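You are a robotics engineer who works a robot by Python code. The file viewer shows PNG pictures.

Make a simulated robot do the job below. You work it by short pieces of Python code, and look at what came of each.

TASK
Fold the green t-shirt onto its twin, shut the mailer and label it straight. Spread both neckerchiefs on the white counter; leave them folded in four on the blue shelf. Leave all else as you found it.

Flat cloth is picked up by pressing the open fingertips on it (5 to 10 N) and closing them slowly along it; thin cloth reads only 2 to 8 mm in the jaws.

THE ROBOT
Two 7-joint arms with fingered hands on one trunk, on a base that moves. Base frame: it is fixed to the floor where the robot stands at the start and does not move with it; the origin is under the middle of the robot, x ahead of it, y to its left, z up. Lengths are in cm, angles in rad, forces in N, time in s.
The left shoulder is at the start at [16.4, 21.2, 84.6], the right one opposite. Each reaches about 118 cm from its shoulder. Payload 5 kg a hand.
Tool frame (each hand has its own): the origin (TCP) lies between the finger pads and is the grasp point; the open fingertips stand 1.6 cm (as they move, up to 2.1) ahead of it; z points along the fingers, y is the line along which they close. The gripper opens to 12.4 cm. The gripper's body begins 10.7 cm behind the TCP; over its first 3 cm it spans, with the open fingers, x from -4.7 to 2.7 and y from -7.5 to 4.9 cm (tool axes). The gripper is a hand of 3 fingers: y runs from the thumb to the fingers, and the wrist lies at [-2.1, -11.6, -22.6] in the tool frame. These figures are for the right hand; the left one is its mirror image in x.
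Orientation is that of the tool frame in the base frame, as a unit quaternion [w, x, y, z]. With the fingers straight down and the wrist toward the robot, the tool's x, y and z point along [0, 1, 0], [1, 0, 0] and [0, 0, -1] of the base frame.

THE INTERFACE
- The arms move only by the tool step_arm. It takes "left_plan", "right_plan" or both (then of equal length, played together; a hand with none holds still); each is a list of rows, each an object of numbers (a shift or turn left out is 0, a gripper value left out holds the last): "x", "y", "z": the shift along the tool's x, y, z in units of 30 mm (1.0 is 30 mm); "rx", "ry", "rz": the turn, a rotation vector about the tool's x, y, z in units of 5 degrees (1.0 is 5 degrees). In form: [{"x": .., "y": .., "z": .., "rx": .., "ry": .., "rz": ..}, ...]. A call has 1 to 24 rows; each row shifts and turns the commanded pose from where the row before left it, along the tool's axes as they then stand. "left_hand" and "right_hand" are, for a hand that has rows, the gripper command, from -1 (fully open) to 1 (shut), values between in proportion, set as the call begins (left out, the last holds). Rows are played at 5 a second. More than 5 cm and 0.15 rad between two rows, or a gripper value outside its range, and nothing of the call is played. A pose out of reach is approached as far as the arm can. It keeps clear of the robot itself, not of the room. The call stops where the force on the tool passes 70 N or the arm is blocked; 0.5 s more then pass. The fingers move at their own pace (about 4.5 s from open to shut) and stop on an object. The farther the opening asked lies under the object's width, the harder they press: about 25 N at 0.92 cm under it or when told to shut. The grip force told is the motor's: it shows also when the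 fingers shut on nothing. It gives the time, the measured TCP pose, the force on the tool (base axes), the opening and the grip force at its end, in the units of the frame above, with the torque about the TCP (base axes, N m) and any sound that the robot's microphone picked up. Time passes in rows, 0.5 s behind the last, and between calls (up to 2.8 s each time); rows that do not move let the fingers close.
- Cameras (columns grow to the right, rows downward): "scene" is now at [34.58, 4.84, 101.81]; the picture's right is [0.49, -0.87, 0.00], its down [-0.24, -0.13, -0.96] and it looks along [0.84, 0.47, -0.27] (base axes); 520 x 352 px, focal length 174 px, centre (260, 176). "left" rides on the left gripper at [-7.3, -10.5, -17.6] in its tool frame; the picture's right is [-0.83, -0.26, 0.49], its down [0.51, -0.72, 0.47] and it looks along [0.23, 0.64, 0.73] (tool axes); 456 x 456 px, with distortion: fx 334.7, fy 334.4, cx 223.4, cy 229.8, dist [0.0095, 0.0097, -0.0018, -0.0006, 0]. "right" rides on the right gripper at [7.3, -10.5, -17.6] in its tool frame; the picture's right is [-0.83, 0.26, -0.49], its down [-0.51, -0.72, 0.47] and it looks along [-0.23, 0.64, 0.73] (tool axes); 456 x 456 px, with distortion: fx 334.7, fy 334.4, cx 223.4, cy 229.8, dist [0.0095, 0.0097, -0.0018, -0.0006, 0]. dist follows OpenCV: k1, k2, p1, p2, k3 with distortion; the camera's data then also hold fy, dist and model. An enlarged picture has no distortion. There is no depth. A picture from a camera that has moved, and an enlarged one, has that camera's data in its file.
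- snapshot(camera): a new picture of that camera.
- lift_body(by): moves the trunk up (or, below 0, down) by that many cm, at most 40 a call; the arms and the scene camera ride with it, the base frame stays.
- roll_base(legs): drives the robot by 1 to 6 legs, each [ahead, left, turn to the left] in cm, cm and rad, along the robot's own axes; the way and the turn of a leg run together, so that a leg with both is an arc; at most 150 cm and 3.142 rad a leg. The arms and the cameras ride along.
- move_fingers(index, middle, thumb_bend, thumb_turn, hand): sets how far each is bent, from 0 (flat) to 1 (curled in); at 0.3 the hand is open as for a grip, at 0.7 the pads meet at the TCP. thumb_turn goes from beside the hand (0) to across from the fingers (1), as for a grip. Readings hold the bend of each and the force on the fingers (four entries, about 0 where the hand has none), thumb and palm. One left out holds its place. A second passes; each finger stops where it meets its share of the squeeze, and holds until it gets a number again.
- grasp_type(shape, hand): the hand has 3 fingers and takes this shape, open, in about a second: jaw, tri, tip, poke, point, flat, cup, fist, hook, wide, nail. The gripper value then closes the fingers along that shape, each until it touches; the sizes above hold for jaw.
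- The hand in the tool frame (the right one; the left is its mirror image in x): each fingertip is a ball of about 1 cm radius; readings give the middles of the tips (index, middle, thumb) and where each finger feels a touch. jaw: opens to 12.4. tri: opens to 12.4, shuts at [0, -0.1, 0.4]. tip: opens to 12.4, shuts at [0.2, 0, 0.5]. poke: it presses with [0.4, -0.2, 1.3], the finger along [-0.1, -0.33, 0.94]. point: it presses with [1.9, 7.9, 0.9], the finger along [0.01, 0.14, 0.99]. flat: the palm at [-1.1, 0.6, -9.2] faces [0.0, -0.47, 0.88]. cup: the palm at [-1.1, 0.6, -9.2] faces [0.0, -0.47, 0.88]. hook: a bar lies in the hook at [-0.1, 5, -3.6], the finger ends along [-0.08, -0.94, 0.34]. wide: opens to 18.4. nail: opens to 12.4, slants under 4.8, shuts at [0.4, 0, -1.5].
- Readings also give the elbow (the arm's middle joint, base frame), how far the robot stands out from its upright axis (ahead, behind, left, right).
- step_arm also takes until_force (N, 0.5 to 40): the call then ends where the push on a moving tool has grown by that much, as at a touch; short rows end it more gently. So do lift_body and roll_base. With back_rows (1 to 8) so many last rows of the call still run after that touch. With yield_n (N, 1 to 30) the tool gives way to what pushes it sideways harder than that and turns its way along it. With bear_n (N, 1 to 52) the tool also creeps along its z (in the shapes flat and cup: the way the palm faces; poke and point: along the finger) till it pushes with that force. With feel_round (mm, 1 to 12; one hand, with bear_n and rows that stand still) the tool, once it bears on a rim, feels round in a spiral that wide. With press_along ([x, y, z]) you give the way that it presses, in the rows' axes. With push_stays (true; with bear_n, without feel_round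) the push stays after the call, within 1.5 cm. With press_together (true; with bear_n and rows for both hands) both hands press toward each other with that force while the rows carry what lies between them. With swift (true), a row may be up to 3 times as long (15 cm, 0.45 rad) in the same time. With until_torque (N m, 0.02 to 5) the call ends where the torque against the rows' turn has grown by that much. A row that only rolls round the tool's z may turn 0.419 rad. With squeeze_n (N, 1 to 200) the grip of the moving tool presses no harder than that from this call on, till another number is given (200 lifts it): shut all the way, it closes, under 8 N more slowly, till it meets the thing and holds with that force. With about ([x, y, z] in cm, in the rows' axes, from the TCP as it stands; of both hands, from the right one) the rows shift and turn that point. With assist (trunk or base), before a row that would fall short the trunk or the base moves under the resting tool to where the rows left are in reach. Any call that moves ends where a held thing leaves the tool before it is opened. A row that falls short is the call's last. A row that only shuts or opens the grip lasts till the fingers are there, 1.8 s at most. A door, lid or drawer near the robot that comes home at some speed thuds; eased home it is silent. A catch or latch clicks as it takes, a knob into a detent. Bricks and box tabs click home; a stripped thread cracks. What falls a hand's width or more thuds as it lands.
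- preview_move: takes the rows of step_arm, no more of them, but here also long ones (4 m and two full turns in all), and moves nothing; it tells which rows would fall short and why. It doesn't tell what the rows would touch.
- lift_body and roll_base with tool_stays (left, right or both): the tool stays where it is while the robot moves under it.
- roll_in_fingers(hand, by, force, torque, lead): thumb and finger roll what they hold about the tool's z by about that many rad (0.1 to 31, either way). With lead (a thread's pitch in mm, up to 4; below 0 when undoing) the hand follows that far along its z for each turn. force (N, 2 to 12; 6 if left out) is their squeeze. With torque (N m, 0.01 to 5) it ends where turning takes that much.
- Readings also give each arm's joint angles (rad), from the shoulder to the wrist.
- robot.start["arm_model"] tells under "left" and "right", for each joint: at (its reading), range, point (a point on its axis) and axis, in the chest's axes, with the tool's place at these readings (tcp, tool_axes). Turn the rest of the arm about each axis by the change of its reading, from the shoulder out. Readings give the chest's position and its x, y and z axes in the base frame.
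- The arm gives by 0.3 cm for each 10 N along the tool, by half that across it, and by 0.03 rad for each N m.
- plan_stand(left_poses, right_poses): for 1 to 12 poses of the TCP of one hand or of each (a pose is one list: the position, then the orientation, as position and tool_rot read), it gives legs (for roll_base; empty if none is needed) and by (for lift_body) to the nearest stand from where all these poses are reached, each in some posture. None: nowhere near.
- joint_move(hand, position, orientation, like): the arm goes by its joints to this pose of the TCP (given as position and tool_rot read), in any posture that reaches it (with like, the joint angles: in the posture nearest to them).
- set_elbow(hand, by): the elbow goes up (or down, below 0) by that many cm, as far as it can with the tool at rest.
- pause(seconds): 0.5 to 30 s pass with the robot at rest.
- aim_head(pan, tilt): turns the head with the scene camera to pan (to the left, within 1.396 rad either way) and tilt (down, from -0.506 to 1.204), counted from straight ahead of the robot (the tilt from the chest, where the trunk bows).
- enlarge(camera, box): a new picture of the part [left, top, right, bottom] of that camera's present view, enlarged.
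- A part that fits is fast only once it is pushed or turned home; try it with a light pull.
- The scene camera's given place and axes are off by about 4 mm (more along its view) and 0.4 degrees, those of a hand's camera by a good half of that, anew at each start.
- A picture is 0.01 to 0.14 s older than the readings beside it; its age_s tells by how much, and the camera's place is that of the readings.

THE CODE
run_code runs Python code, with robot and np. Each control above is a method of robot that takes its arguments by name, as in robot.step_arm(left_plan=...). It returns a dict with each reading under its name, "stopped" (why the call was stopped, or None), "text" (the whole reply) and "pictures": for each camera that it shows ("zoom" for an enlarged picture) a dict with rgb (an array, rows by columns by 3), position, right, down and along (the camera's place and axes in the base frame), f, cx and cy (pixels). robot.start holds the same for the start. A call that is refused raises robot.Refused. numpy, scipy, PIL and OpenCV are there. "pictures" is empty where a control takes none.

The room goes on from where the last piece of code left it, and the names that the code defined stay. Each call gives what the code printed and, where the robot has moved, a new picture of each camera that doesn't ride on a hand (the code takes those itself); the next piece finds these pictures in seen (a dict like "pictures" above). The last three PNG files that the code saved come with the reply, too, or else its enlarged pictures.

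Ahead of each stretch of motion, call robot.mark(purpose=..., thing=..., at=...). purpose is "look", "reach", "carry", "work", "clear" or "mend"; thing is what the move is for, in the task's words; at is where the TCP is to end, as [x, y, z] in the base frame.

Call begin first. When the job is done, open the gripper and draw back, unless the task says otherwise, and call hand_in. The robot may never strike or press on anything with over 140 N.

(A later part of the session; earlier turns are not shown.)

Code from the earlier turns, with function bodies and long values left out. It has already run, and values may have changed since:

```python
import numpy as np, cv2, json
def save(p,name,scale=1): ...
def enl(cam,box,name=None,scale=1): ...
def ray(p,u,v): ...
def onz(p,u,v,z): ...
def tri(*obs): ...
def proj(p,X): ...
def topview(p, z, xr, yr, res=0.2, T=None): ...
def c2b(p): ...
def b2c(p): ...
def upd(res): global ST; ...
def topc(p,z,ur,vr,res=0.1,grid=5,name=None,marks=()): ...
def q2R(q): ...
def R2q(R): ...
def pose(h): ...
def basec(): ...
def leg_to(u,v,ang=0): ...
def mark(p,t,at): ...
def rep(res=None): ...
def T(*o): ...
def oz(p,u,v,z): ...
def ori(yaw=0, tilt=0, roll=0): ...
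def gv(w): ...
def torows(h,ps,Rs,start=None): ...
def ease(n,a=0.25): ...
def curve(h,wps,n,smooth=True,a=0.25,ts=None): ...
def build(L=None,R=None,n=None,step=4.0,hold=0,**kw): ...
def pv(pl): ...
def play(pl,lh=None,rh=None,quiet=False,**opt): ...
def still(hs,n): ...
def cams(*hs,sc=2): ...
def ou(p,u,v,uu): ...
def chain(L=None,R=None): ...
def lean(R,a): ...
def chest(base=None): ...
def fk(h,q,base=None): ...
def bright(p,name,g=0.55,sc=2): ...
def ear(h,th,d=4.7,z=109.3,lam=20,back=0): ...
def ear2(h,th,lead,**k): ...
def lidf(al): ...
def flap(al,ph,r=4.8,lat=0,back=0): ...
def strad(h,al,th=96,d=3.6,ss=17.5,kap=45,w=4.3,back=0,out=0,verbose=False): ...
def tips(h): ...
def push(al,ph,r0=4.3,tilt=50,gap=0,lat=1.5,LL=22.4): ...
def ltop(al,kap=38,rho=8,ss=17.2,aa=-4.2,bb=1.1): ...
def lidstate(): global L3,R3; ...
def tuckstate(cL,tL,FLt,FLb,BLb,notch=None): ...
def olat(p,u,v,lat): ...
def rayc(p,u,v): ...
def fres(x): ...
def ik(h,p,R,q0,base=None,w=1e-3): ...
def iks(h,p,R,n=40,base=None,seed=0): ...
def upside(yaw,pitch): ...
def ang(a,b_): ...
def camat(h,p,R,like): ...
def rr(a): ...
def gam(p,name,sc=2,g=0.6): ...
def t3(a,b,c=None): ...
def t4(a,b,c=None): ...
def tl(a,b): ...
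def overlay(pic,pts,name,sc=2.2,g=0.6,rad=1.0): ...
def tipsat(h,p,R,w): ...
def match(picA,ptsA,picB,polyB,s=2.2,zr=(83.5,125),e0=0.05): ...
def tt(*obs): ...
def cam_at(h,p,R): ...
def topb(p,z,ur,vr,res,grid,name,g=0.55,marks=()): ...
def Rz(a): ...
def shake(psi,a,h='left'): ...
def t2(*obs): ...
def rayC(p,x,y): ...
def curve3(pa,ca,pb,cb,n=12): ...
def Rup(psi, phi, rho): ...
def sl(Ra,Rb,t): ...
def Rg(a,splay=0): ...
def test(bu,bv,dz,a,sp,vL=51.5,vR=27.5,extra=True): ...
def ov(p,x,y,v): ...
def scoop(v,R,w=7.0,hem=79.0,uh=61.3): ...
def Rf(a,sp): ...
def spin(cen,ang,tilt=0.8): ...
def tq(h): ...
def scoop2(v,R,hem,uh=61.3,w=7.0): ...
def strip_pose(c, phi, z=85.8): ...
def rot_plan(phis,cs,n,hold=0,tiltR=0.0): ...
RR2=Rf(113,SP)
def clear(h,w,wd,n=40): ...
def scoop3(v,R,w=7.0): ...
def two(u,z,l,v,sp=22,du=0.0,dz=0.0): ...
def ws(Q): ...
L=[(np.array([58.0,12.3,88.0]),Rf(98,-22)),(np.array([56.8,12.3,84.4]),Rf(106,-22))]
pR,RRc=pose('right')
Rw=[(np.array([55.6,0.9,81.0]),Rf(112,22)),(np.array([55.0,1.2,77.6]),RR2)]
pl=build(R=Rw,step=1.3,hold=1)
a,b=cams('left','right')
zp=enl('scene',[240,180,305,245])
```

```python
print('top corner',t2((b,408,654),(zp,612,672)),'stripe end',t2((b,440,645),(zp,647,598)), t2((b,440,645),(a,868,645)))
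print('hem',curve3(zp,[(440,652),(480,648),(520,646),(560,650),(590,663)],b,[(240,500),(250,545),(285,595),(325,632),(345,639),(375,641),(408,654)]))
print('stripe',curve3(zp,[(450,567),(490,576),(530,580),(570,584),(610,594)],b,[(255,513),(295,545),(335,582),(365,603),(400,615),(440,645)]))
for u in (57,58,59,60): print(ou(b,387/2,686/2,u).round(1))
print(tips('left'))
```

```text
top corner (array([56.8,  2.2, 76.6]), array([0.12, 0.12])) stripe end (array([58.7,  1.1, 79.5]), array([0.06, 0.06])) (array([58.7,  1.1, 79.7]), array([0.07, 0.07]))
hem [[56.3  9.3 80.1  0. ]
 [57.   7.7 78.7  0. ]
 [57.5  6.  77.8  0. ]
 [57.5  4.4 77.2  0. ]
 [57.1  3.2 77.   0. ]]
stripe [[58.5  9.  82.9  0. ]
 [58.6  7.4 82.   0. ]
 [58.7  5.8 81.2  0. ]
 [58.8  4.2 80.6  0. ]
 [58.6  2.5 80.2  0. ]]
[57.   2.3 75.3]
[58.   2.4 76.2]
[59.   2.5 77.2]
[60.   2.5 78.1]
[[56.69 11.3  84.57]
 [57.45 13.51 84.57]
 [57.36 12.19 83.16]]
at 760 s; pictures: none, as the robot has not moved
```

```python
def th2tcp(t,R,w=7.0): return (np.array(t,float)+(w/2+1.1)*R[:,1]-0.4*R[:,2],R)
th=[(58.0,3.2,73.8),(60.6,3.8,74.6),(60.9,3.9,77.4),(59.9,3.8,79.2),(58.7,3.2,80.8),(57.8,2.6,81.9)]
Rw=[th2tcp(t,RR2) for t in th]
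mark('mend','purple neckerchief',Rw[-1][0])
pl=build(R=Rw,step=1.0,hold=1)
res=pv(pl)
if 'every row is in reach' in res['text']:
    r=play(pl)
    a,b=cams('left','right'); print(tips('right'))
    zp=enl('scene',[240,180,305,245]); gam(zp,'c.png',2,0.7)
```

```text
preview 21 rows: every row is in reach
right fingertips at the last pose, as now bent (base frame): [[47.6, 25.7, 90.2], [49.4, 24.0, 90.6], [51.4, 26.4, 81.9]]
  > right joints allow a turn about the tool's z of: [0.698, -2.967]
  > stops so far: 1, the hardest at 73 N
left p [56.6  12.25 84.31] y [-0.27  0.    0.96] z [ 0.89 -0.38  0.25] F [-0.2   0.75  0.5 ] w 0.0 g 25.1 ff [0.0, 0.0, 0.0, 0.0, 0.0, 0.0]
right p [55.63  2.44 85.99] y [-0.39 -0.    0.92] z [0.85 0.37 0.37] F [0.17 0.14 0.1 ] w 6.9 g 0.1 ff [0.0, 0.0, 0.1, 0.0, 0.1, 0.0]
t 764.2 base [15.59 11.5  -0.  ]
[[54.    3.5  90.1 ]
 [54.85  1.19 90.53]
 [57.67  2.57 81.88]]
at 765 s; pictures: scene, left.png, right.png, c.png
```

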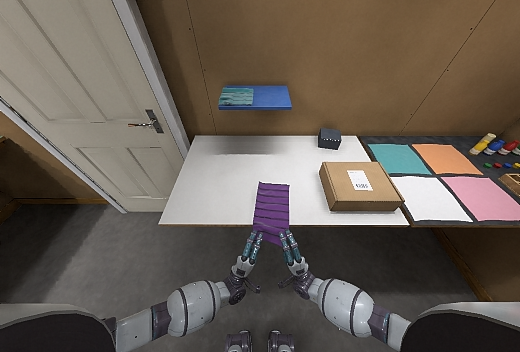

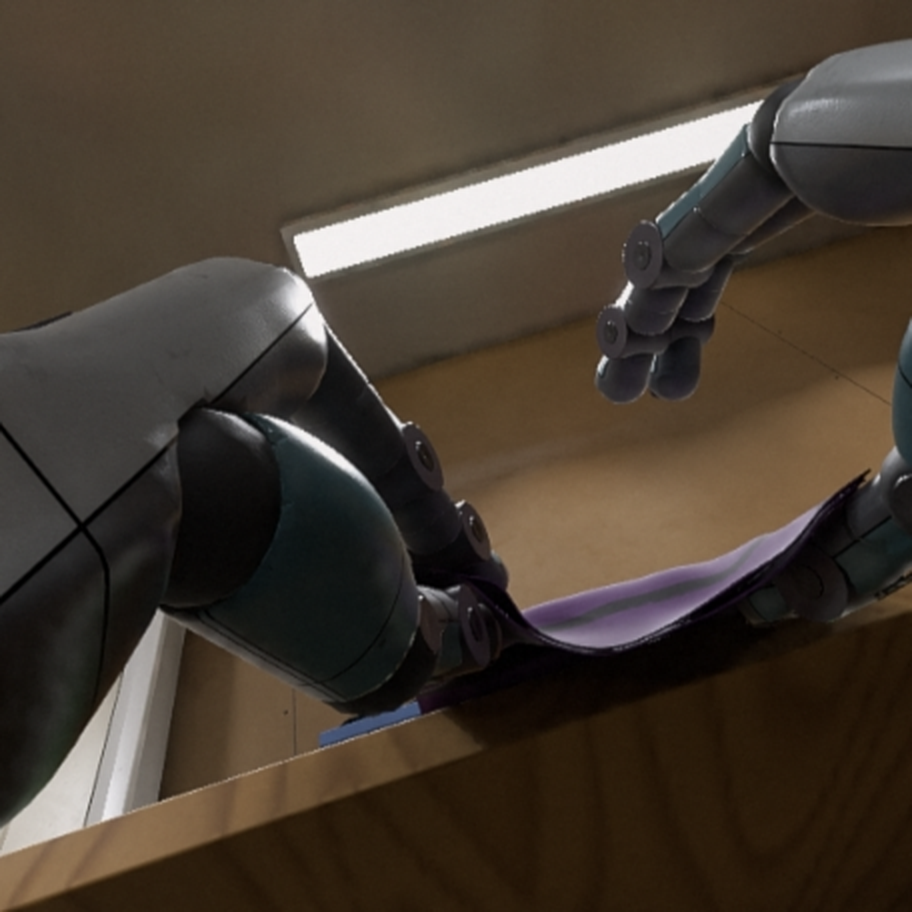

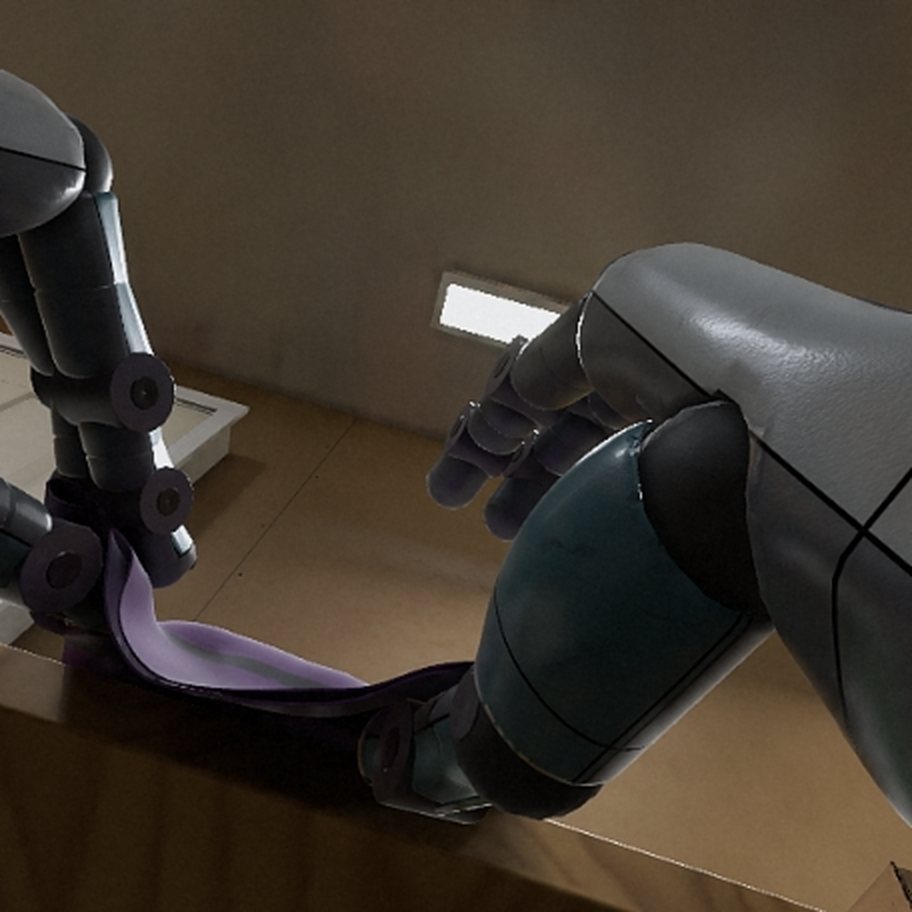

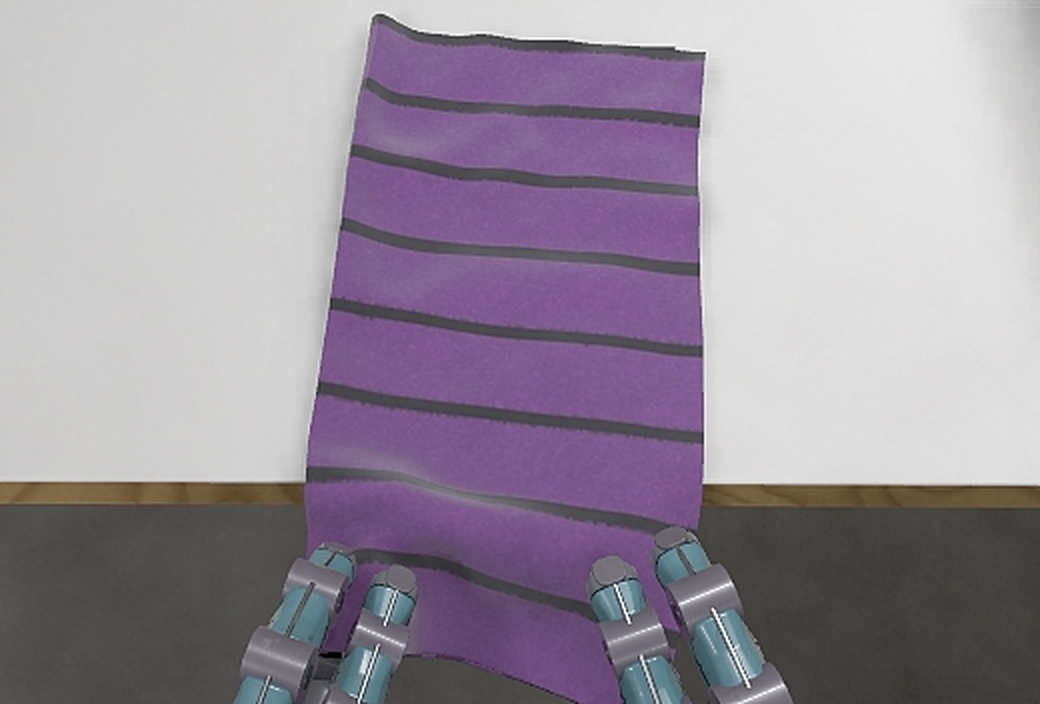

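```python
zq=enl('scene',[268,222,300,254]); gam(zq,'c.png',2,0.6)
print(oz(zp,680/2,635/2,82.8),oz(zp,590/2,610/2,82.6),oz(zp,580/2,703/2,82.2),oz(zp,360/2,556/2,84.0), oz(zp,440/2,656/2,81.5))
for z_ in (82,82.5,83,83.5): print(oz(a,868/2,472/2,z_).round(1))
z4=enl('left',[330,210,456,336]); gam(z4,'b.png',2,0.45)
```

```text
[55.96  0.38 82.8 ] [57.    3.67 82.6 ] [53.66  4.25 82.2 ] [58.54 12.4  84.  ] [55.68  9.37 81.5 ]
[54.4 -0.1 82. ]
[55.  -0.6 82.5]
[55.5 -1.1 83. ]
[56.  -1.5 83.5]
at 765 s; pictures: c.png, b.png
```

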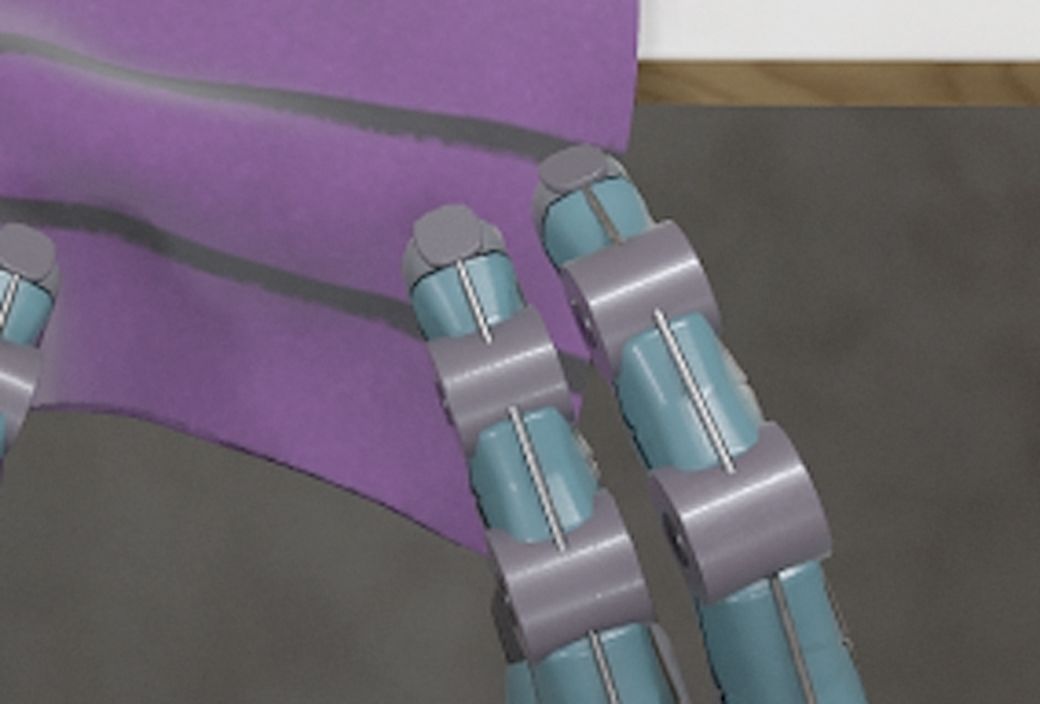

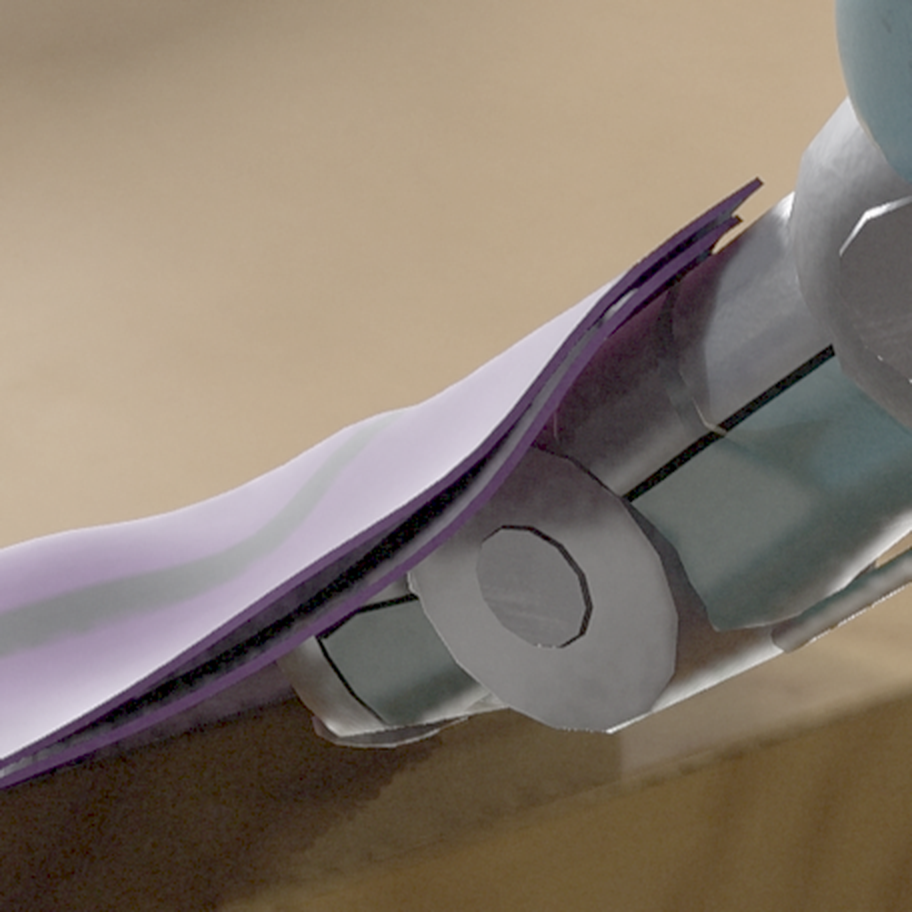

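```python
pR,_=pose('right')
Rw=[(pR+np.array([-1.6,0.2,-0.9]),RR2),(np.array([54.8,2.6,83.0]),RR2)]
mark('mend','purple neckerchief',Rw[-1][0])
pl=build(R=Rw,n=13,hold=5)
r=play(pl,rh=1)
a,b=cams('left','right'); print(tips('left'),tips('right'))
zp=enl('scene',[240,190,305,255]); gam(zp,'c.png',2,0.7)
```

```text
> right joints allow a turn about the tool's z of: [0.698, -2.967]
  > stops so far: 1, the hardest at 73 N
left p [56.6  12.26 84.31] y [-0.27  0.    0.96] z [ 0.89 -0.38  0.25] F [-0.47  0.66  0.1 ] w 0.0 g 24.9 ff [0.0, 0.0, 0.0, 0.1, 0.1, 0.1]
right p [54.76  2.6  83.08] y [-0.39 -0.    0.92] z [0.85 0.37 0.37] F [ 0.05 -0.13  0.4 ] w 0.0 g 24.8 ff [0.0, 0.0, 0.1, 0.1, 0.0, 0.0]
t 768.6 base [15.59 11.5  -0.  ]
[[56.7  11.3  84.57]
 [57.46 13.5  84.57]
 [57.37 12.19 83.16]] [[54.76  3.67 83.43]
 [55.65  1.28 83.62]
 [55.63  2.69 82.11]]
at 769 s; pictures: scene, left.png, right.png, c.png
```

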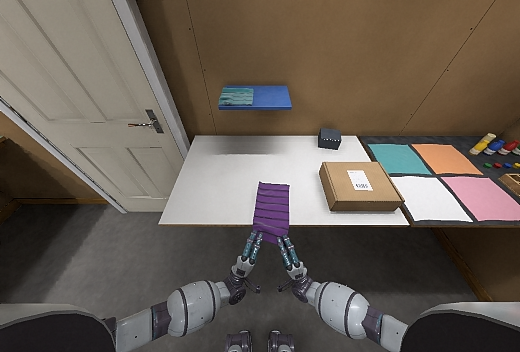

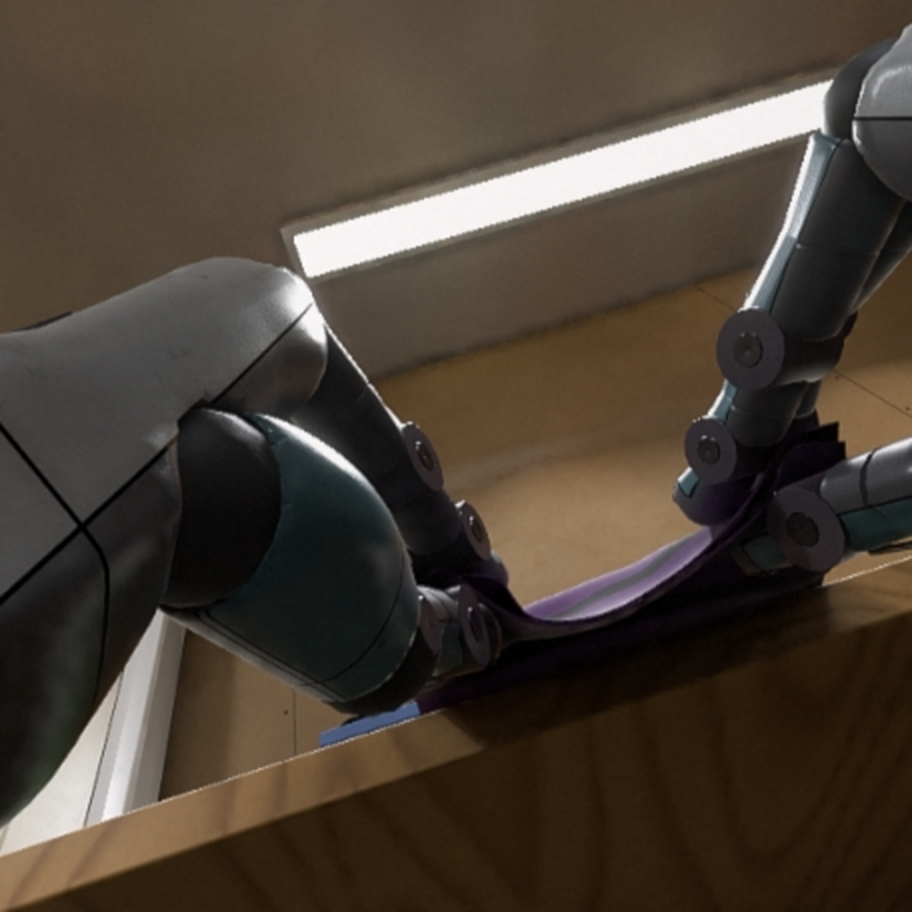

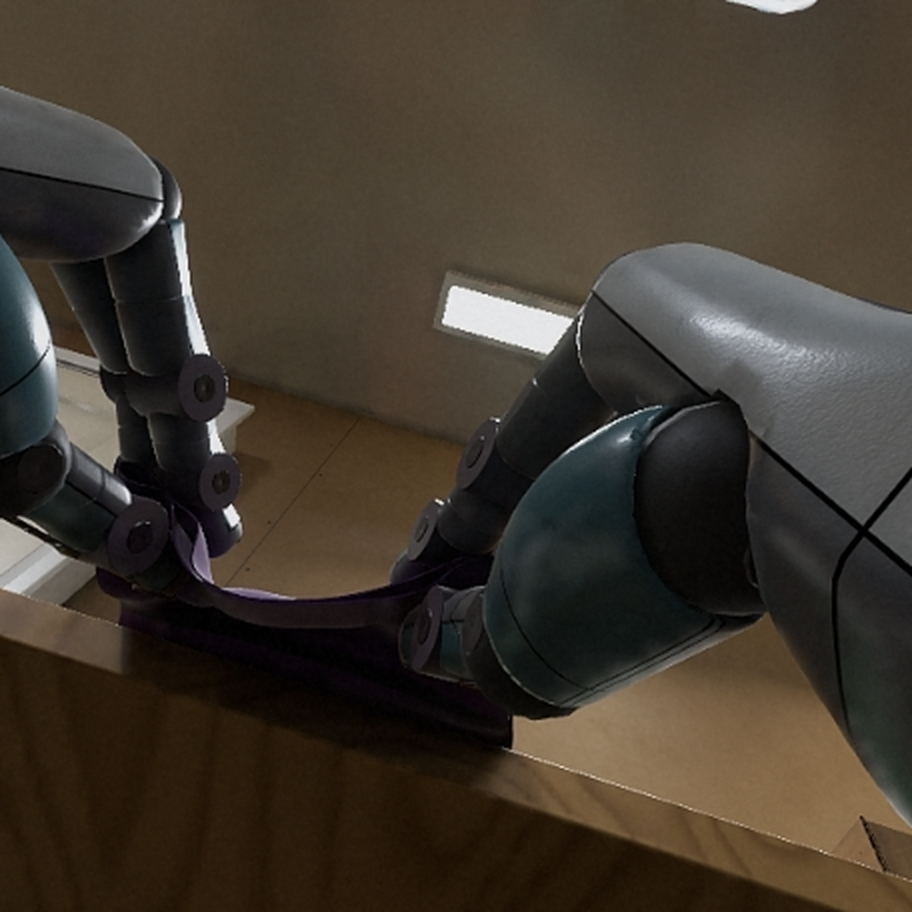

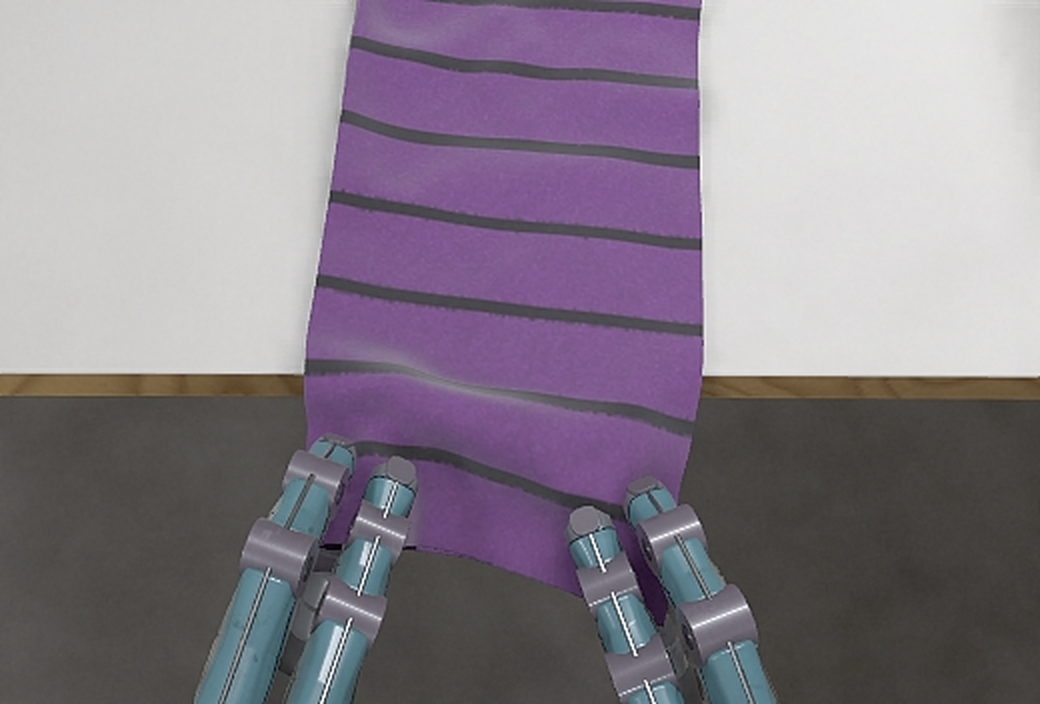

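```python
HS=5.2
Q=[two(56.8,87.5,100,7.2),two(58.5,93,86,7.0),two(61.5,98,75,6.8)]
mark('carry','purple neckerchief',[96,11.3,140.5])
pl=build(**ws(Q),step=1.6)
res=pv(pl)
r=play(pl,until_force=20)
a,b=cams('left','right')
zp=enl('scene',[235,165,315,245]); gam(zp,'c.png',2,0.7)
```

```text
preview 15 rows: every row is in reach
left fingertips at the last pose, as now bent (base frame): [[51.4, 35.7, 98.2], [51.1, 38.1, 97.8], [50.9, 36.5, 96.7]]
right fingertips at the last pose, as now bent (base frame): [[55.0, 28.3, 98.2], [56.8, 26.5, 97.9], [55.3, 27.3, 96.7]]
  > left joints allow a turn about the tool's z of: [1.222, -2.094]
  > right joints allow a turn about the tool's z of: [2.443, -2.793]
  > stops so far: 1, the hardest at 73 N
left p [61.45 11.96 98.04] y [0.25 0.   0.97] z [ 0.9  -0.38 -0.23] F [ 0.9 -1.4 -0.3] w 0.0 g 25.4 ff [0.0, 0.1, 0.0, 0.0, 0.0, 0.0]
right p [61.61  1.72 97.91] y [0.26 0.01 0.96] z [ 0.89  0.38 -0.25] F [ 0.49  0.11 -0.2 ] w 0.0 g 25.1 ff [0.1, 0.1, 0.0, 0.0, 0.1, 0.1]
t 776.2 base [15.59 11.5  -0.  ]
at 777 s; pictures: scene, left.png, right.png, c.png
```

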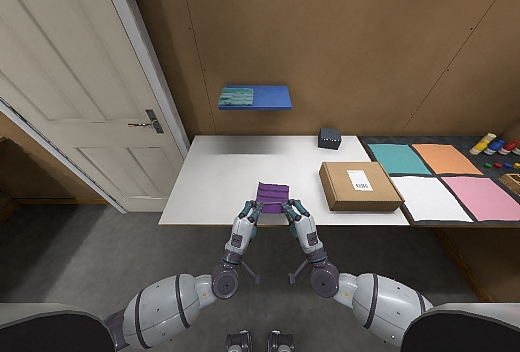

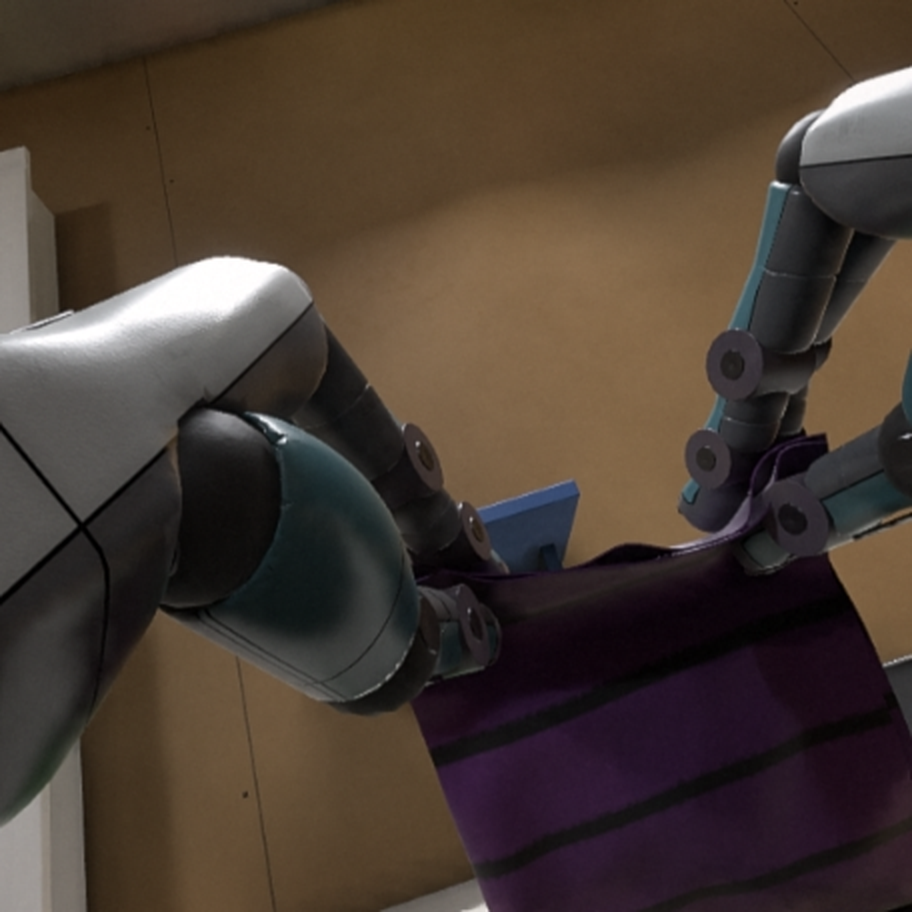

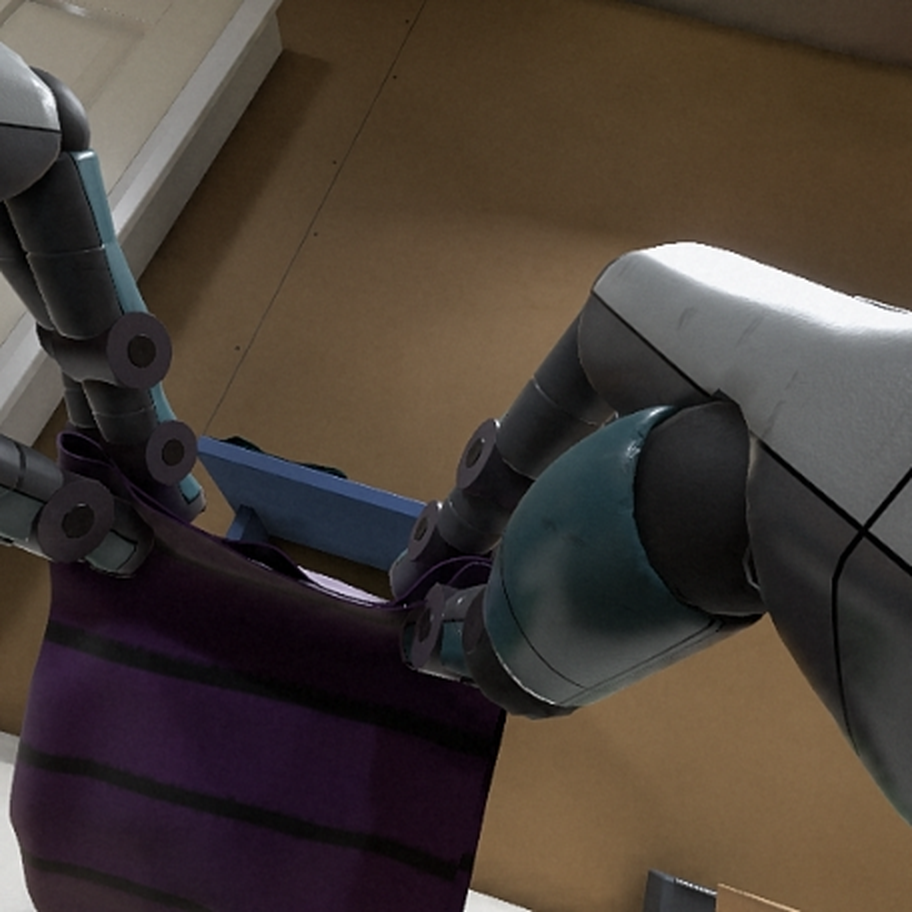

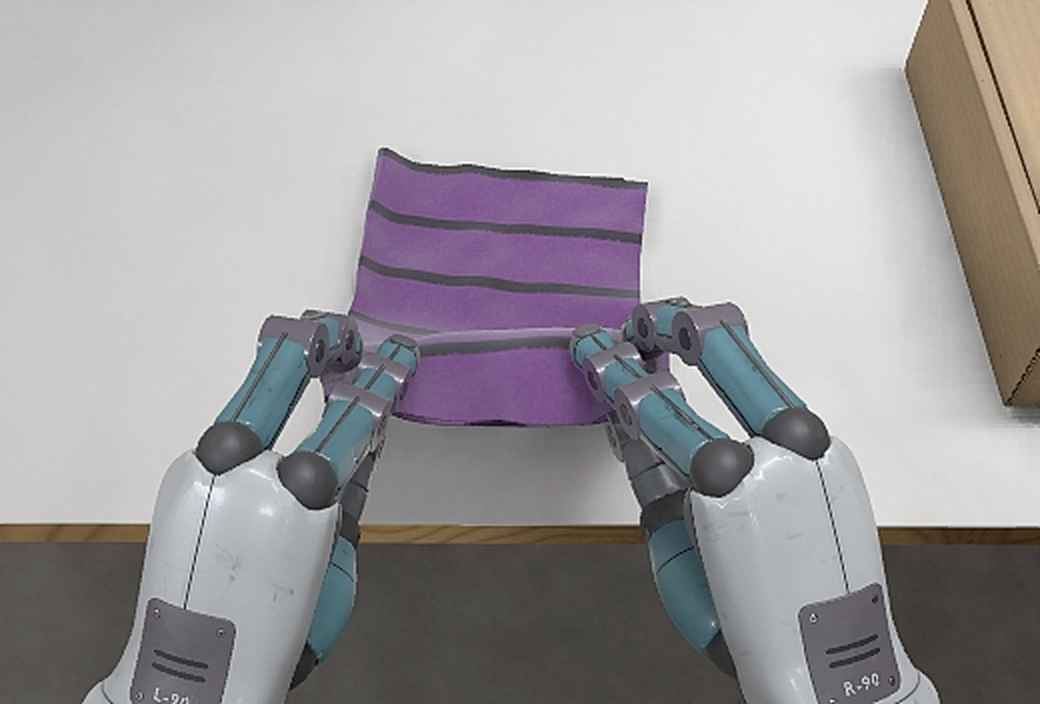

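```python
Q=[two(68,106.5,58,6.6),two(79,116,45,6.3),two(90,130,45,6.1),two(96,140.5,45,6.1)]
mark('carry','purple neckerchief',Q[-1][0][0])
pl=build(**ws(Q),step=2.8,hold=3)
res=pv(pl)
r=play(pl)
a,b=cams('left','right')
zp=enl('scene',[215,20,325,125]); gam(zp,'c.png',2,0.7)
```

```text
preview 28 rows: every row is in reach
left fingertips at the last pose, as now bent (base frame): [[83.3, 49.6, 140.4], [82.7, 52.0, 139.7], [82.1, 50.1, 139.2]]
right fingertips at the last pose, as now bent (base frame): [[86.9, 41.7, 140.8], [88.3, 39.8, 140.0], [86.4, 40.4, 139.4]]
  > left joints allow a turn about the tool's z of: [4.014, -1.222]
  > right joints allow a turn about the tool's z of: [2.094, -0.698]
  > stops so far: 1, the hardest at 73 N
left p [ 96.12  11.3  140.41] y [0.71 0.   0.71] z [ 0.66 -0.38 -0.65] F [ 1.34 -4.03 -0.7 ] w 0.0 g 25.0 ff [0.0, 0.1, 0.1, 0.0, 0.0, 0.0]
right p [ 95.9    0.76 140.6 ] y [ 0.7  -0.    0.71] z [ 0.66  0.38 -0.65] F [ 0.43  3.1  -1.1 ] w 0.0 g 25.0 ff [0.0, 0.0, 0.0, 0.0, 0.0, 0.0]
t 783.5 base [15.59 11.5  -0.  ]
at 784 s; pictures: scene, left.png, right.png, c.png
```

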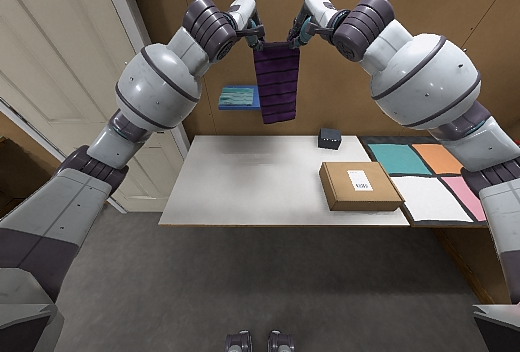

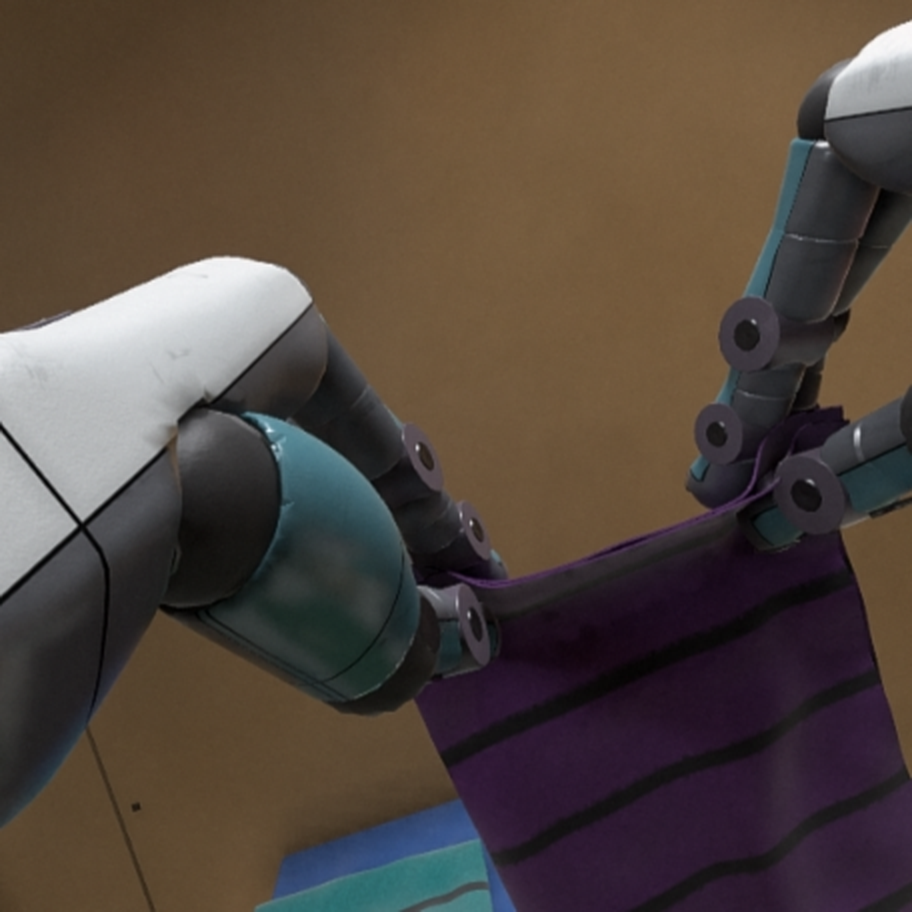

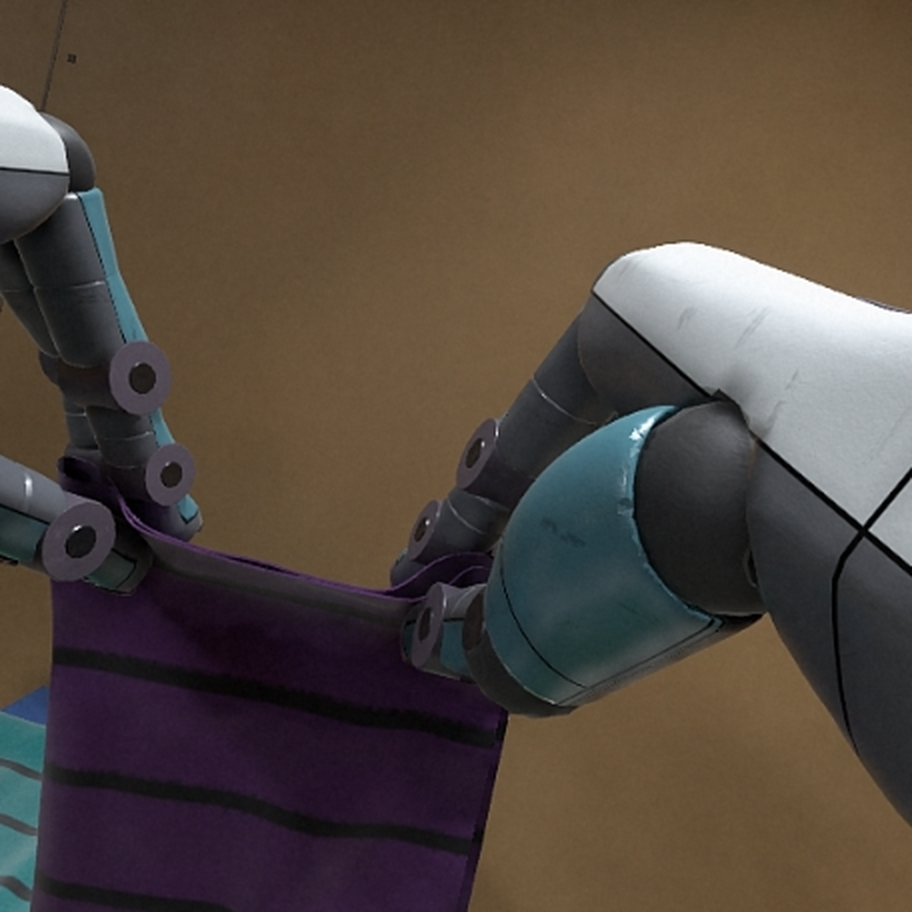

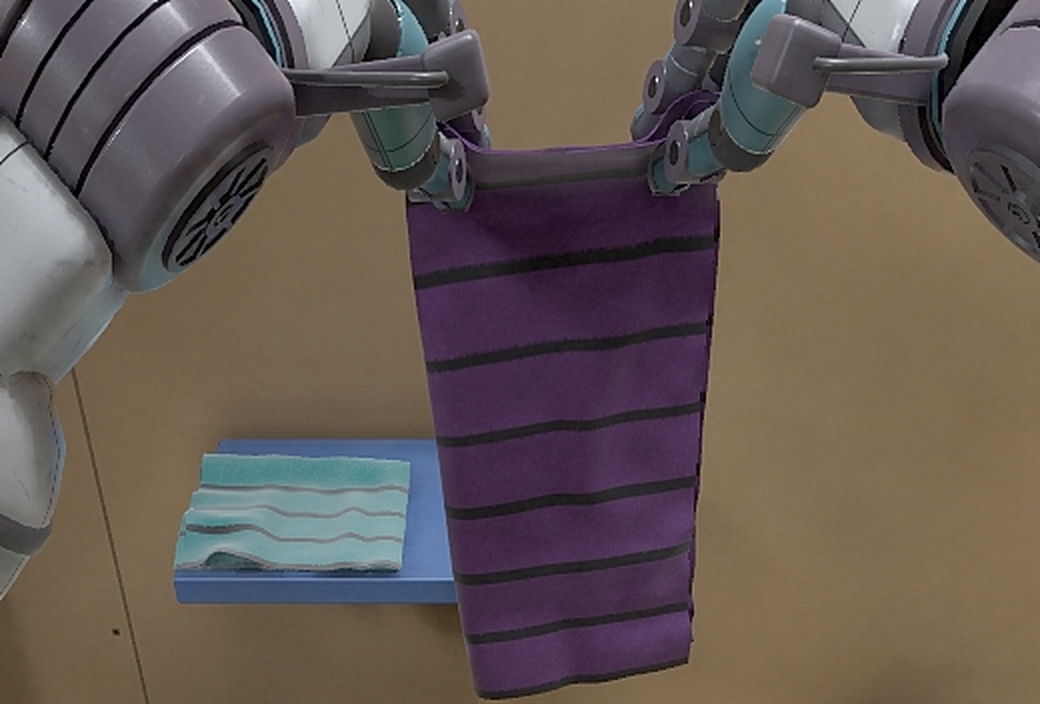

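```python
for n,(x,y) in dict(s2L=(414,283),s2R=(717,241),s4L=(437,443),s4R=(702,407),s6L=(457,582),s6R=(690,547),botL=(478,697),botR=(689,661)).items(): print(n,ou(zp,x/2,y/2,97.3).round(1))
print('tri s2L',t2((zp,414,283),(a,445,761),(b,54,656)),'s2R',t2((zp,717,241),(a,850,577),(b,497,738)),'s3L',t2((zp,426,368),(a,496,860),(b,45,775)),'s3R',t2((zp,710,328),(a,876,679),(b,476,846)))
print('shelf FR',oz(zp,666/2,579/2,115.3) , 'teal FR',oz(zp,402/2,571/2,115.5),'teal BR',oz(zp,410/2,461/2,115.8),'teal FL',oz(zp,175/2,570/2,115.5))
print('teal BR tri',t2((zp,410,461),(a,480,839)))
print('teal BL tri',t2((zp,204,455),(a,256,908)))
print('shelf BL tri',t2((zp,221,440),(a,284,856)))
```

```text
s2L [ 97.3  13.4 133.6]
s2R [ 97.3  -1.8 135.4]
s4L [ 97.3  12.3 125.7]
s4R [ 97.3  -2.3 127.6]
s6L [ 97.3  11.1 117.6]
s6R [ 97.3  -2.8 119.8]
botL [ 97.3   9.7 109.6]
botR [ 97.3  -3.9 112.2]
tri s2L (array([ 97.2,  13.3, 134.2]), array([0.55, 0.78, 0.35])) s2R (array([ 97. ,  -2. , 136.1]), array([0.71, 0.66, 0.08])) s3L (array([ 97.5,  12.7, 129.9]), array([0.38, 0.81, 0.46])) s3R (array([ 98. ,  -2.6, 131.8]), array([0.59, 0.61, 0.03]))
shelf FR [102.11  -2.6  115.3 ] teal FR [102.83  14.74 115.5 ] teal BR [119.26  14.58 115.8 ] teal FL [103.    29.73 115.5 ]
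teal BR tri (array([123.7,  14.5, 114. ]), array([0.22, 0.22]))
teal BL tri (array([122.5,  30.8, 115.1]), array([0.3, 0.3]))
shelf BL tri (array([131.7,  31.1, 112.6]), array([0.31, 0.31]))
at 784 s; pictures: none, as the robot has not moved
```

```python
HS=5.08
Q=[two(99.8,142.2,45,5.8,dz=0.58)]
mark('carry','purple neckerchief',Q[-1][0][0])
pl=build(**ws(Q),n=6,hold=3)
r=play(pl)
zp=enl('scene',[215,20,325,125]); gam(zp,'c.png',2,0.7)
a,b=cams('left','right')
```

```text
> left joints allow a turn about the tool's z of: [3.84, -1.396]
  > right joints allow a turn about the tool's z of: [2.269, -0.524]
  > stops so far: 1, the hardest at 73 N
left p [ 99.89  10.98 142.66] y [0.71 0.   0.71] z [ 0.66 -0.37 -0.66] F [ 1.48 -1.56 -1.6 ] w 0.0 g 25.2 ff [0.0, 0.0, 0.1, 0.0, 0.1, 0.0]
right p [ 99.8    0.54 141.62] y [0.71 0.   0.71] z [ 0.65  0.37 -0.66] F [ 0.47  0.78 -0.5 ] w 0.0 g 25.0 ff [0.0, 0.0, 0.0, 0.0, 0.0, 0.0]
t 785.9 base [15.6  11.49 -0.  ]
at 787 s; pictures: scene, c.png, left.png, right.png
```

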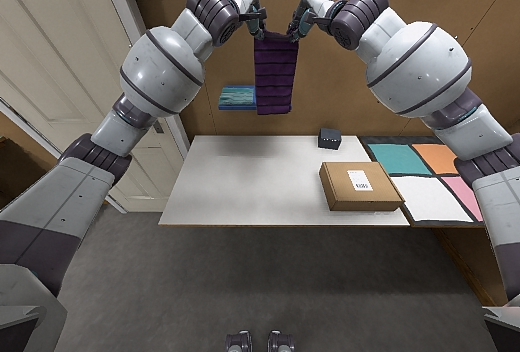

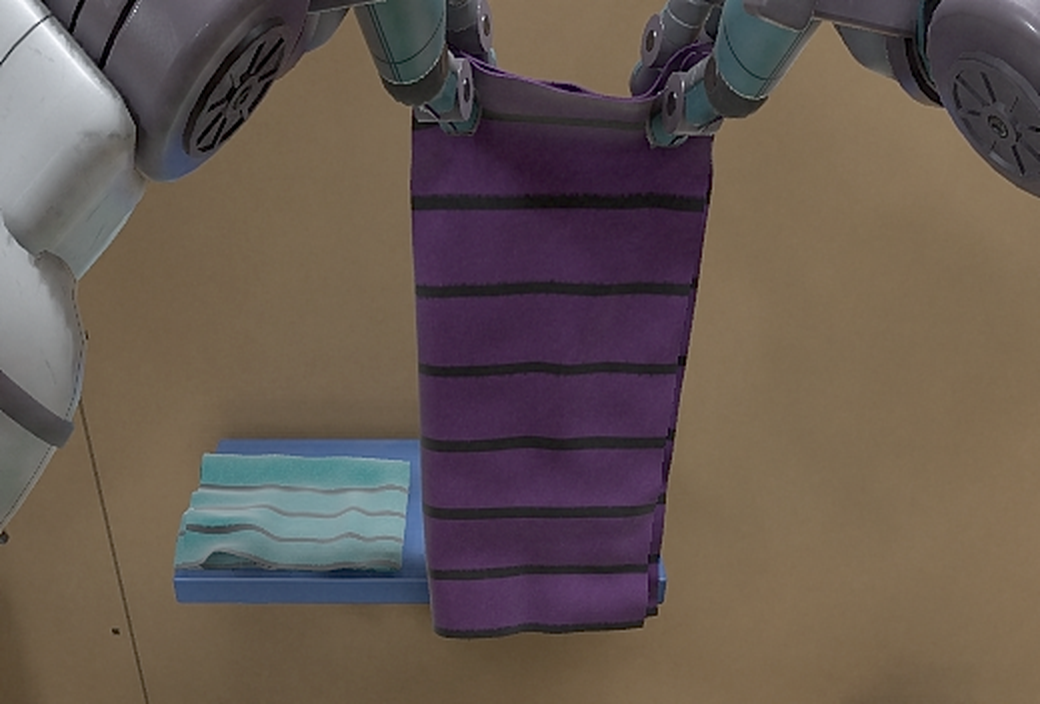

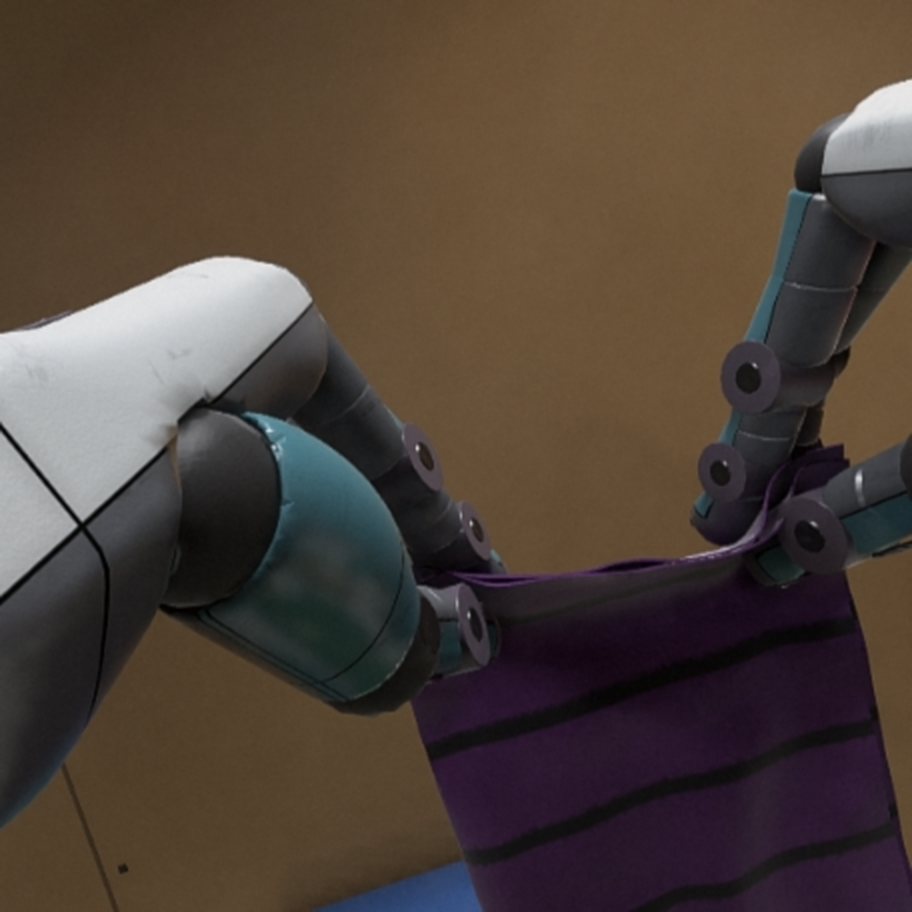

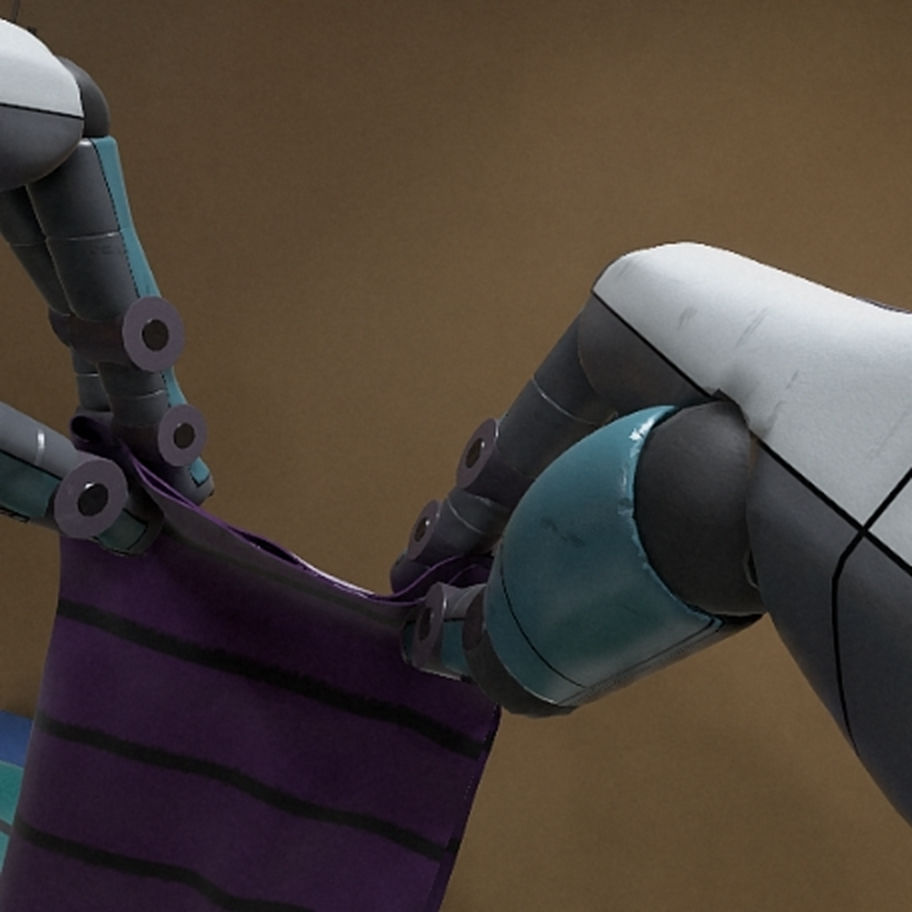

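```python
print(ou(zp,435/2,636/2,101).round(1),ou(zp,657/2,614/2,101.5).round(1),ou(zp,412/2,202/2,101).round(1),ou(zp,708/2,203/2,101).round(1))
HS=5.05
Q=[two(104.5,142.0,45,6.0,dz=0.66),two(108.0,139.8,45,6.0,dz=0.66)]
mark('work','purple neckerchief',Q[-1][0][0])
pl=build(**ws(Q),step=1.0,hold=2)
res=pv(pl)
r=play(pl)
zp=enl('scene',[225,40,315,125]); gam(zp,'c.png',2,0.6)
a,b=cams('left','right')
```

```text
[101.   12.6 111.9] [101.5  -2.2 113.2] [101.   13.5 136.1] [101.   -1.8 136.1]
preview 14 rows: every row is in reach
left fingertips at the last pose, as now bent (base frame): [[94.1, 54.3, 140.5], [93.5, 56.6, 139.8], [92.9, 54.7, 139.3]]
right fingertips at the last pose, as now bent (base frame): [[97.7, 47.1, 139.3], [99.1, 45.2, 138.4], [97.3, 45.8, 138.0]]
  > left joints allow a turn about the tool's z of: [0.698, -2.269]
  > right joints allow a turn about the tool's z of: [2.618, -0.524]
  > stops so far: 1, the hardest at 73 N
left p [107.96  11.08 140.48] y [ 0.71 -0.    0.71] z [ 0.65 -0.38 -0.66] F [ 1.69 -1.11 -1.2 ] w 0.0 g 24.7 ff [0.0, 0.0, 0.1, 0.0, 0.1, 0.0]
right p [108.04   1.   139.06] y [ 0.71 -0.    0.7 ] z [ 0.65  0.38 -0.66] F [ 0.17  0.14 -0.5 ] w 0.0 g 24.8 ff [0.0, 0.0, 0.0, 0.0, 0.0, 0.1]
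t 789.4 base [15.59 11.5  -0.  ]
at 790 s; pictures: scene, c.png, left.png, right.png
```

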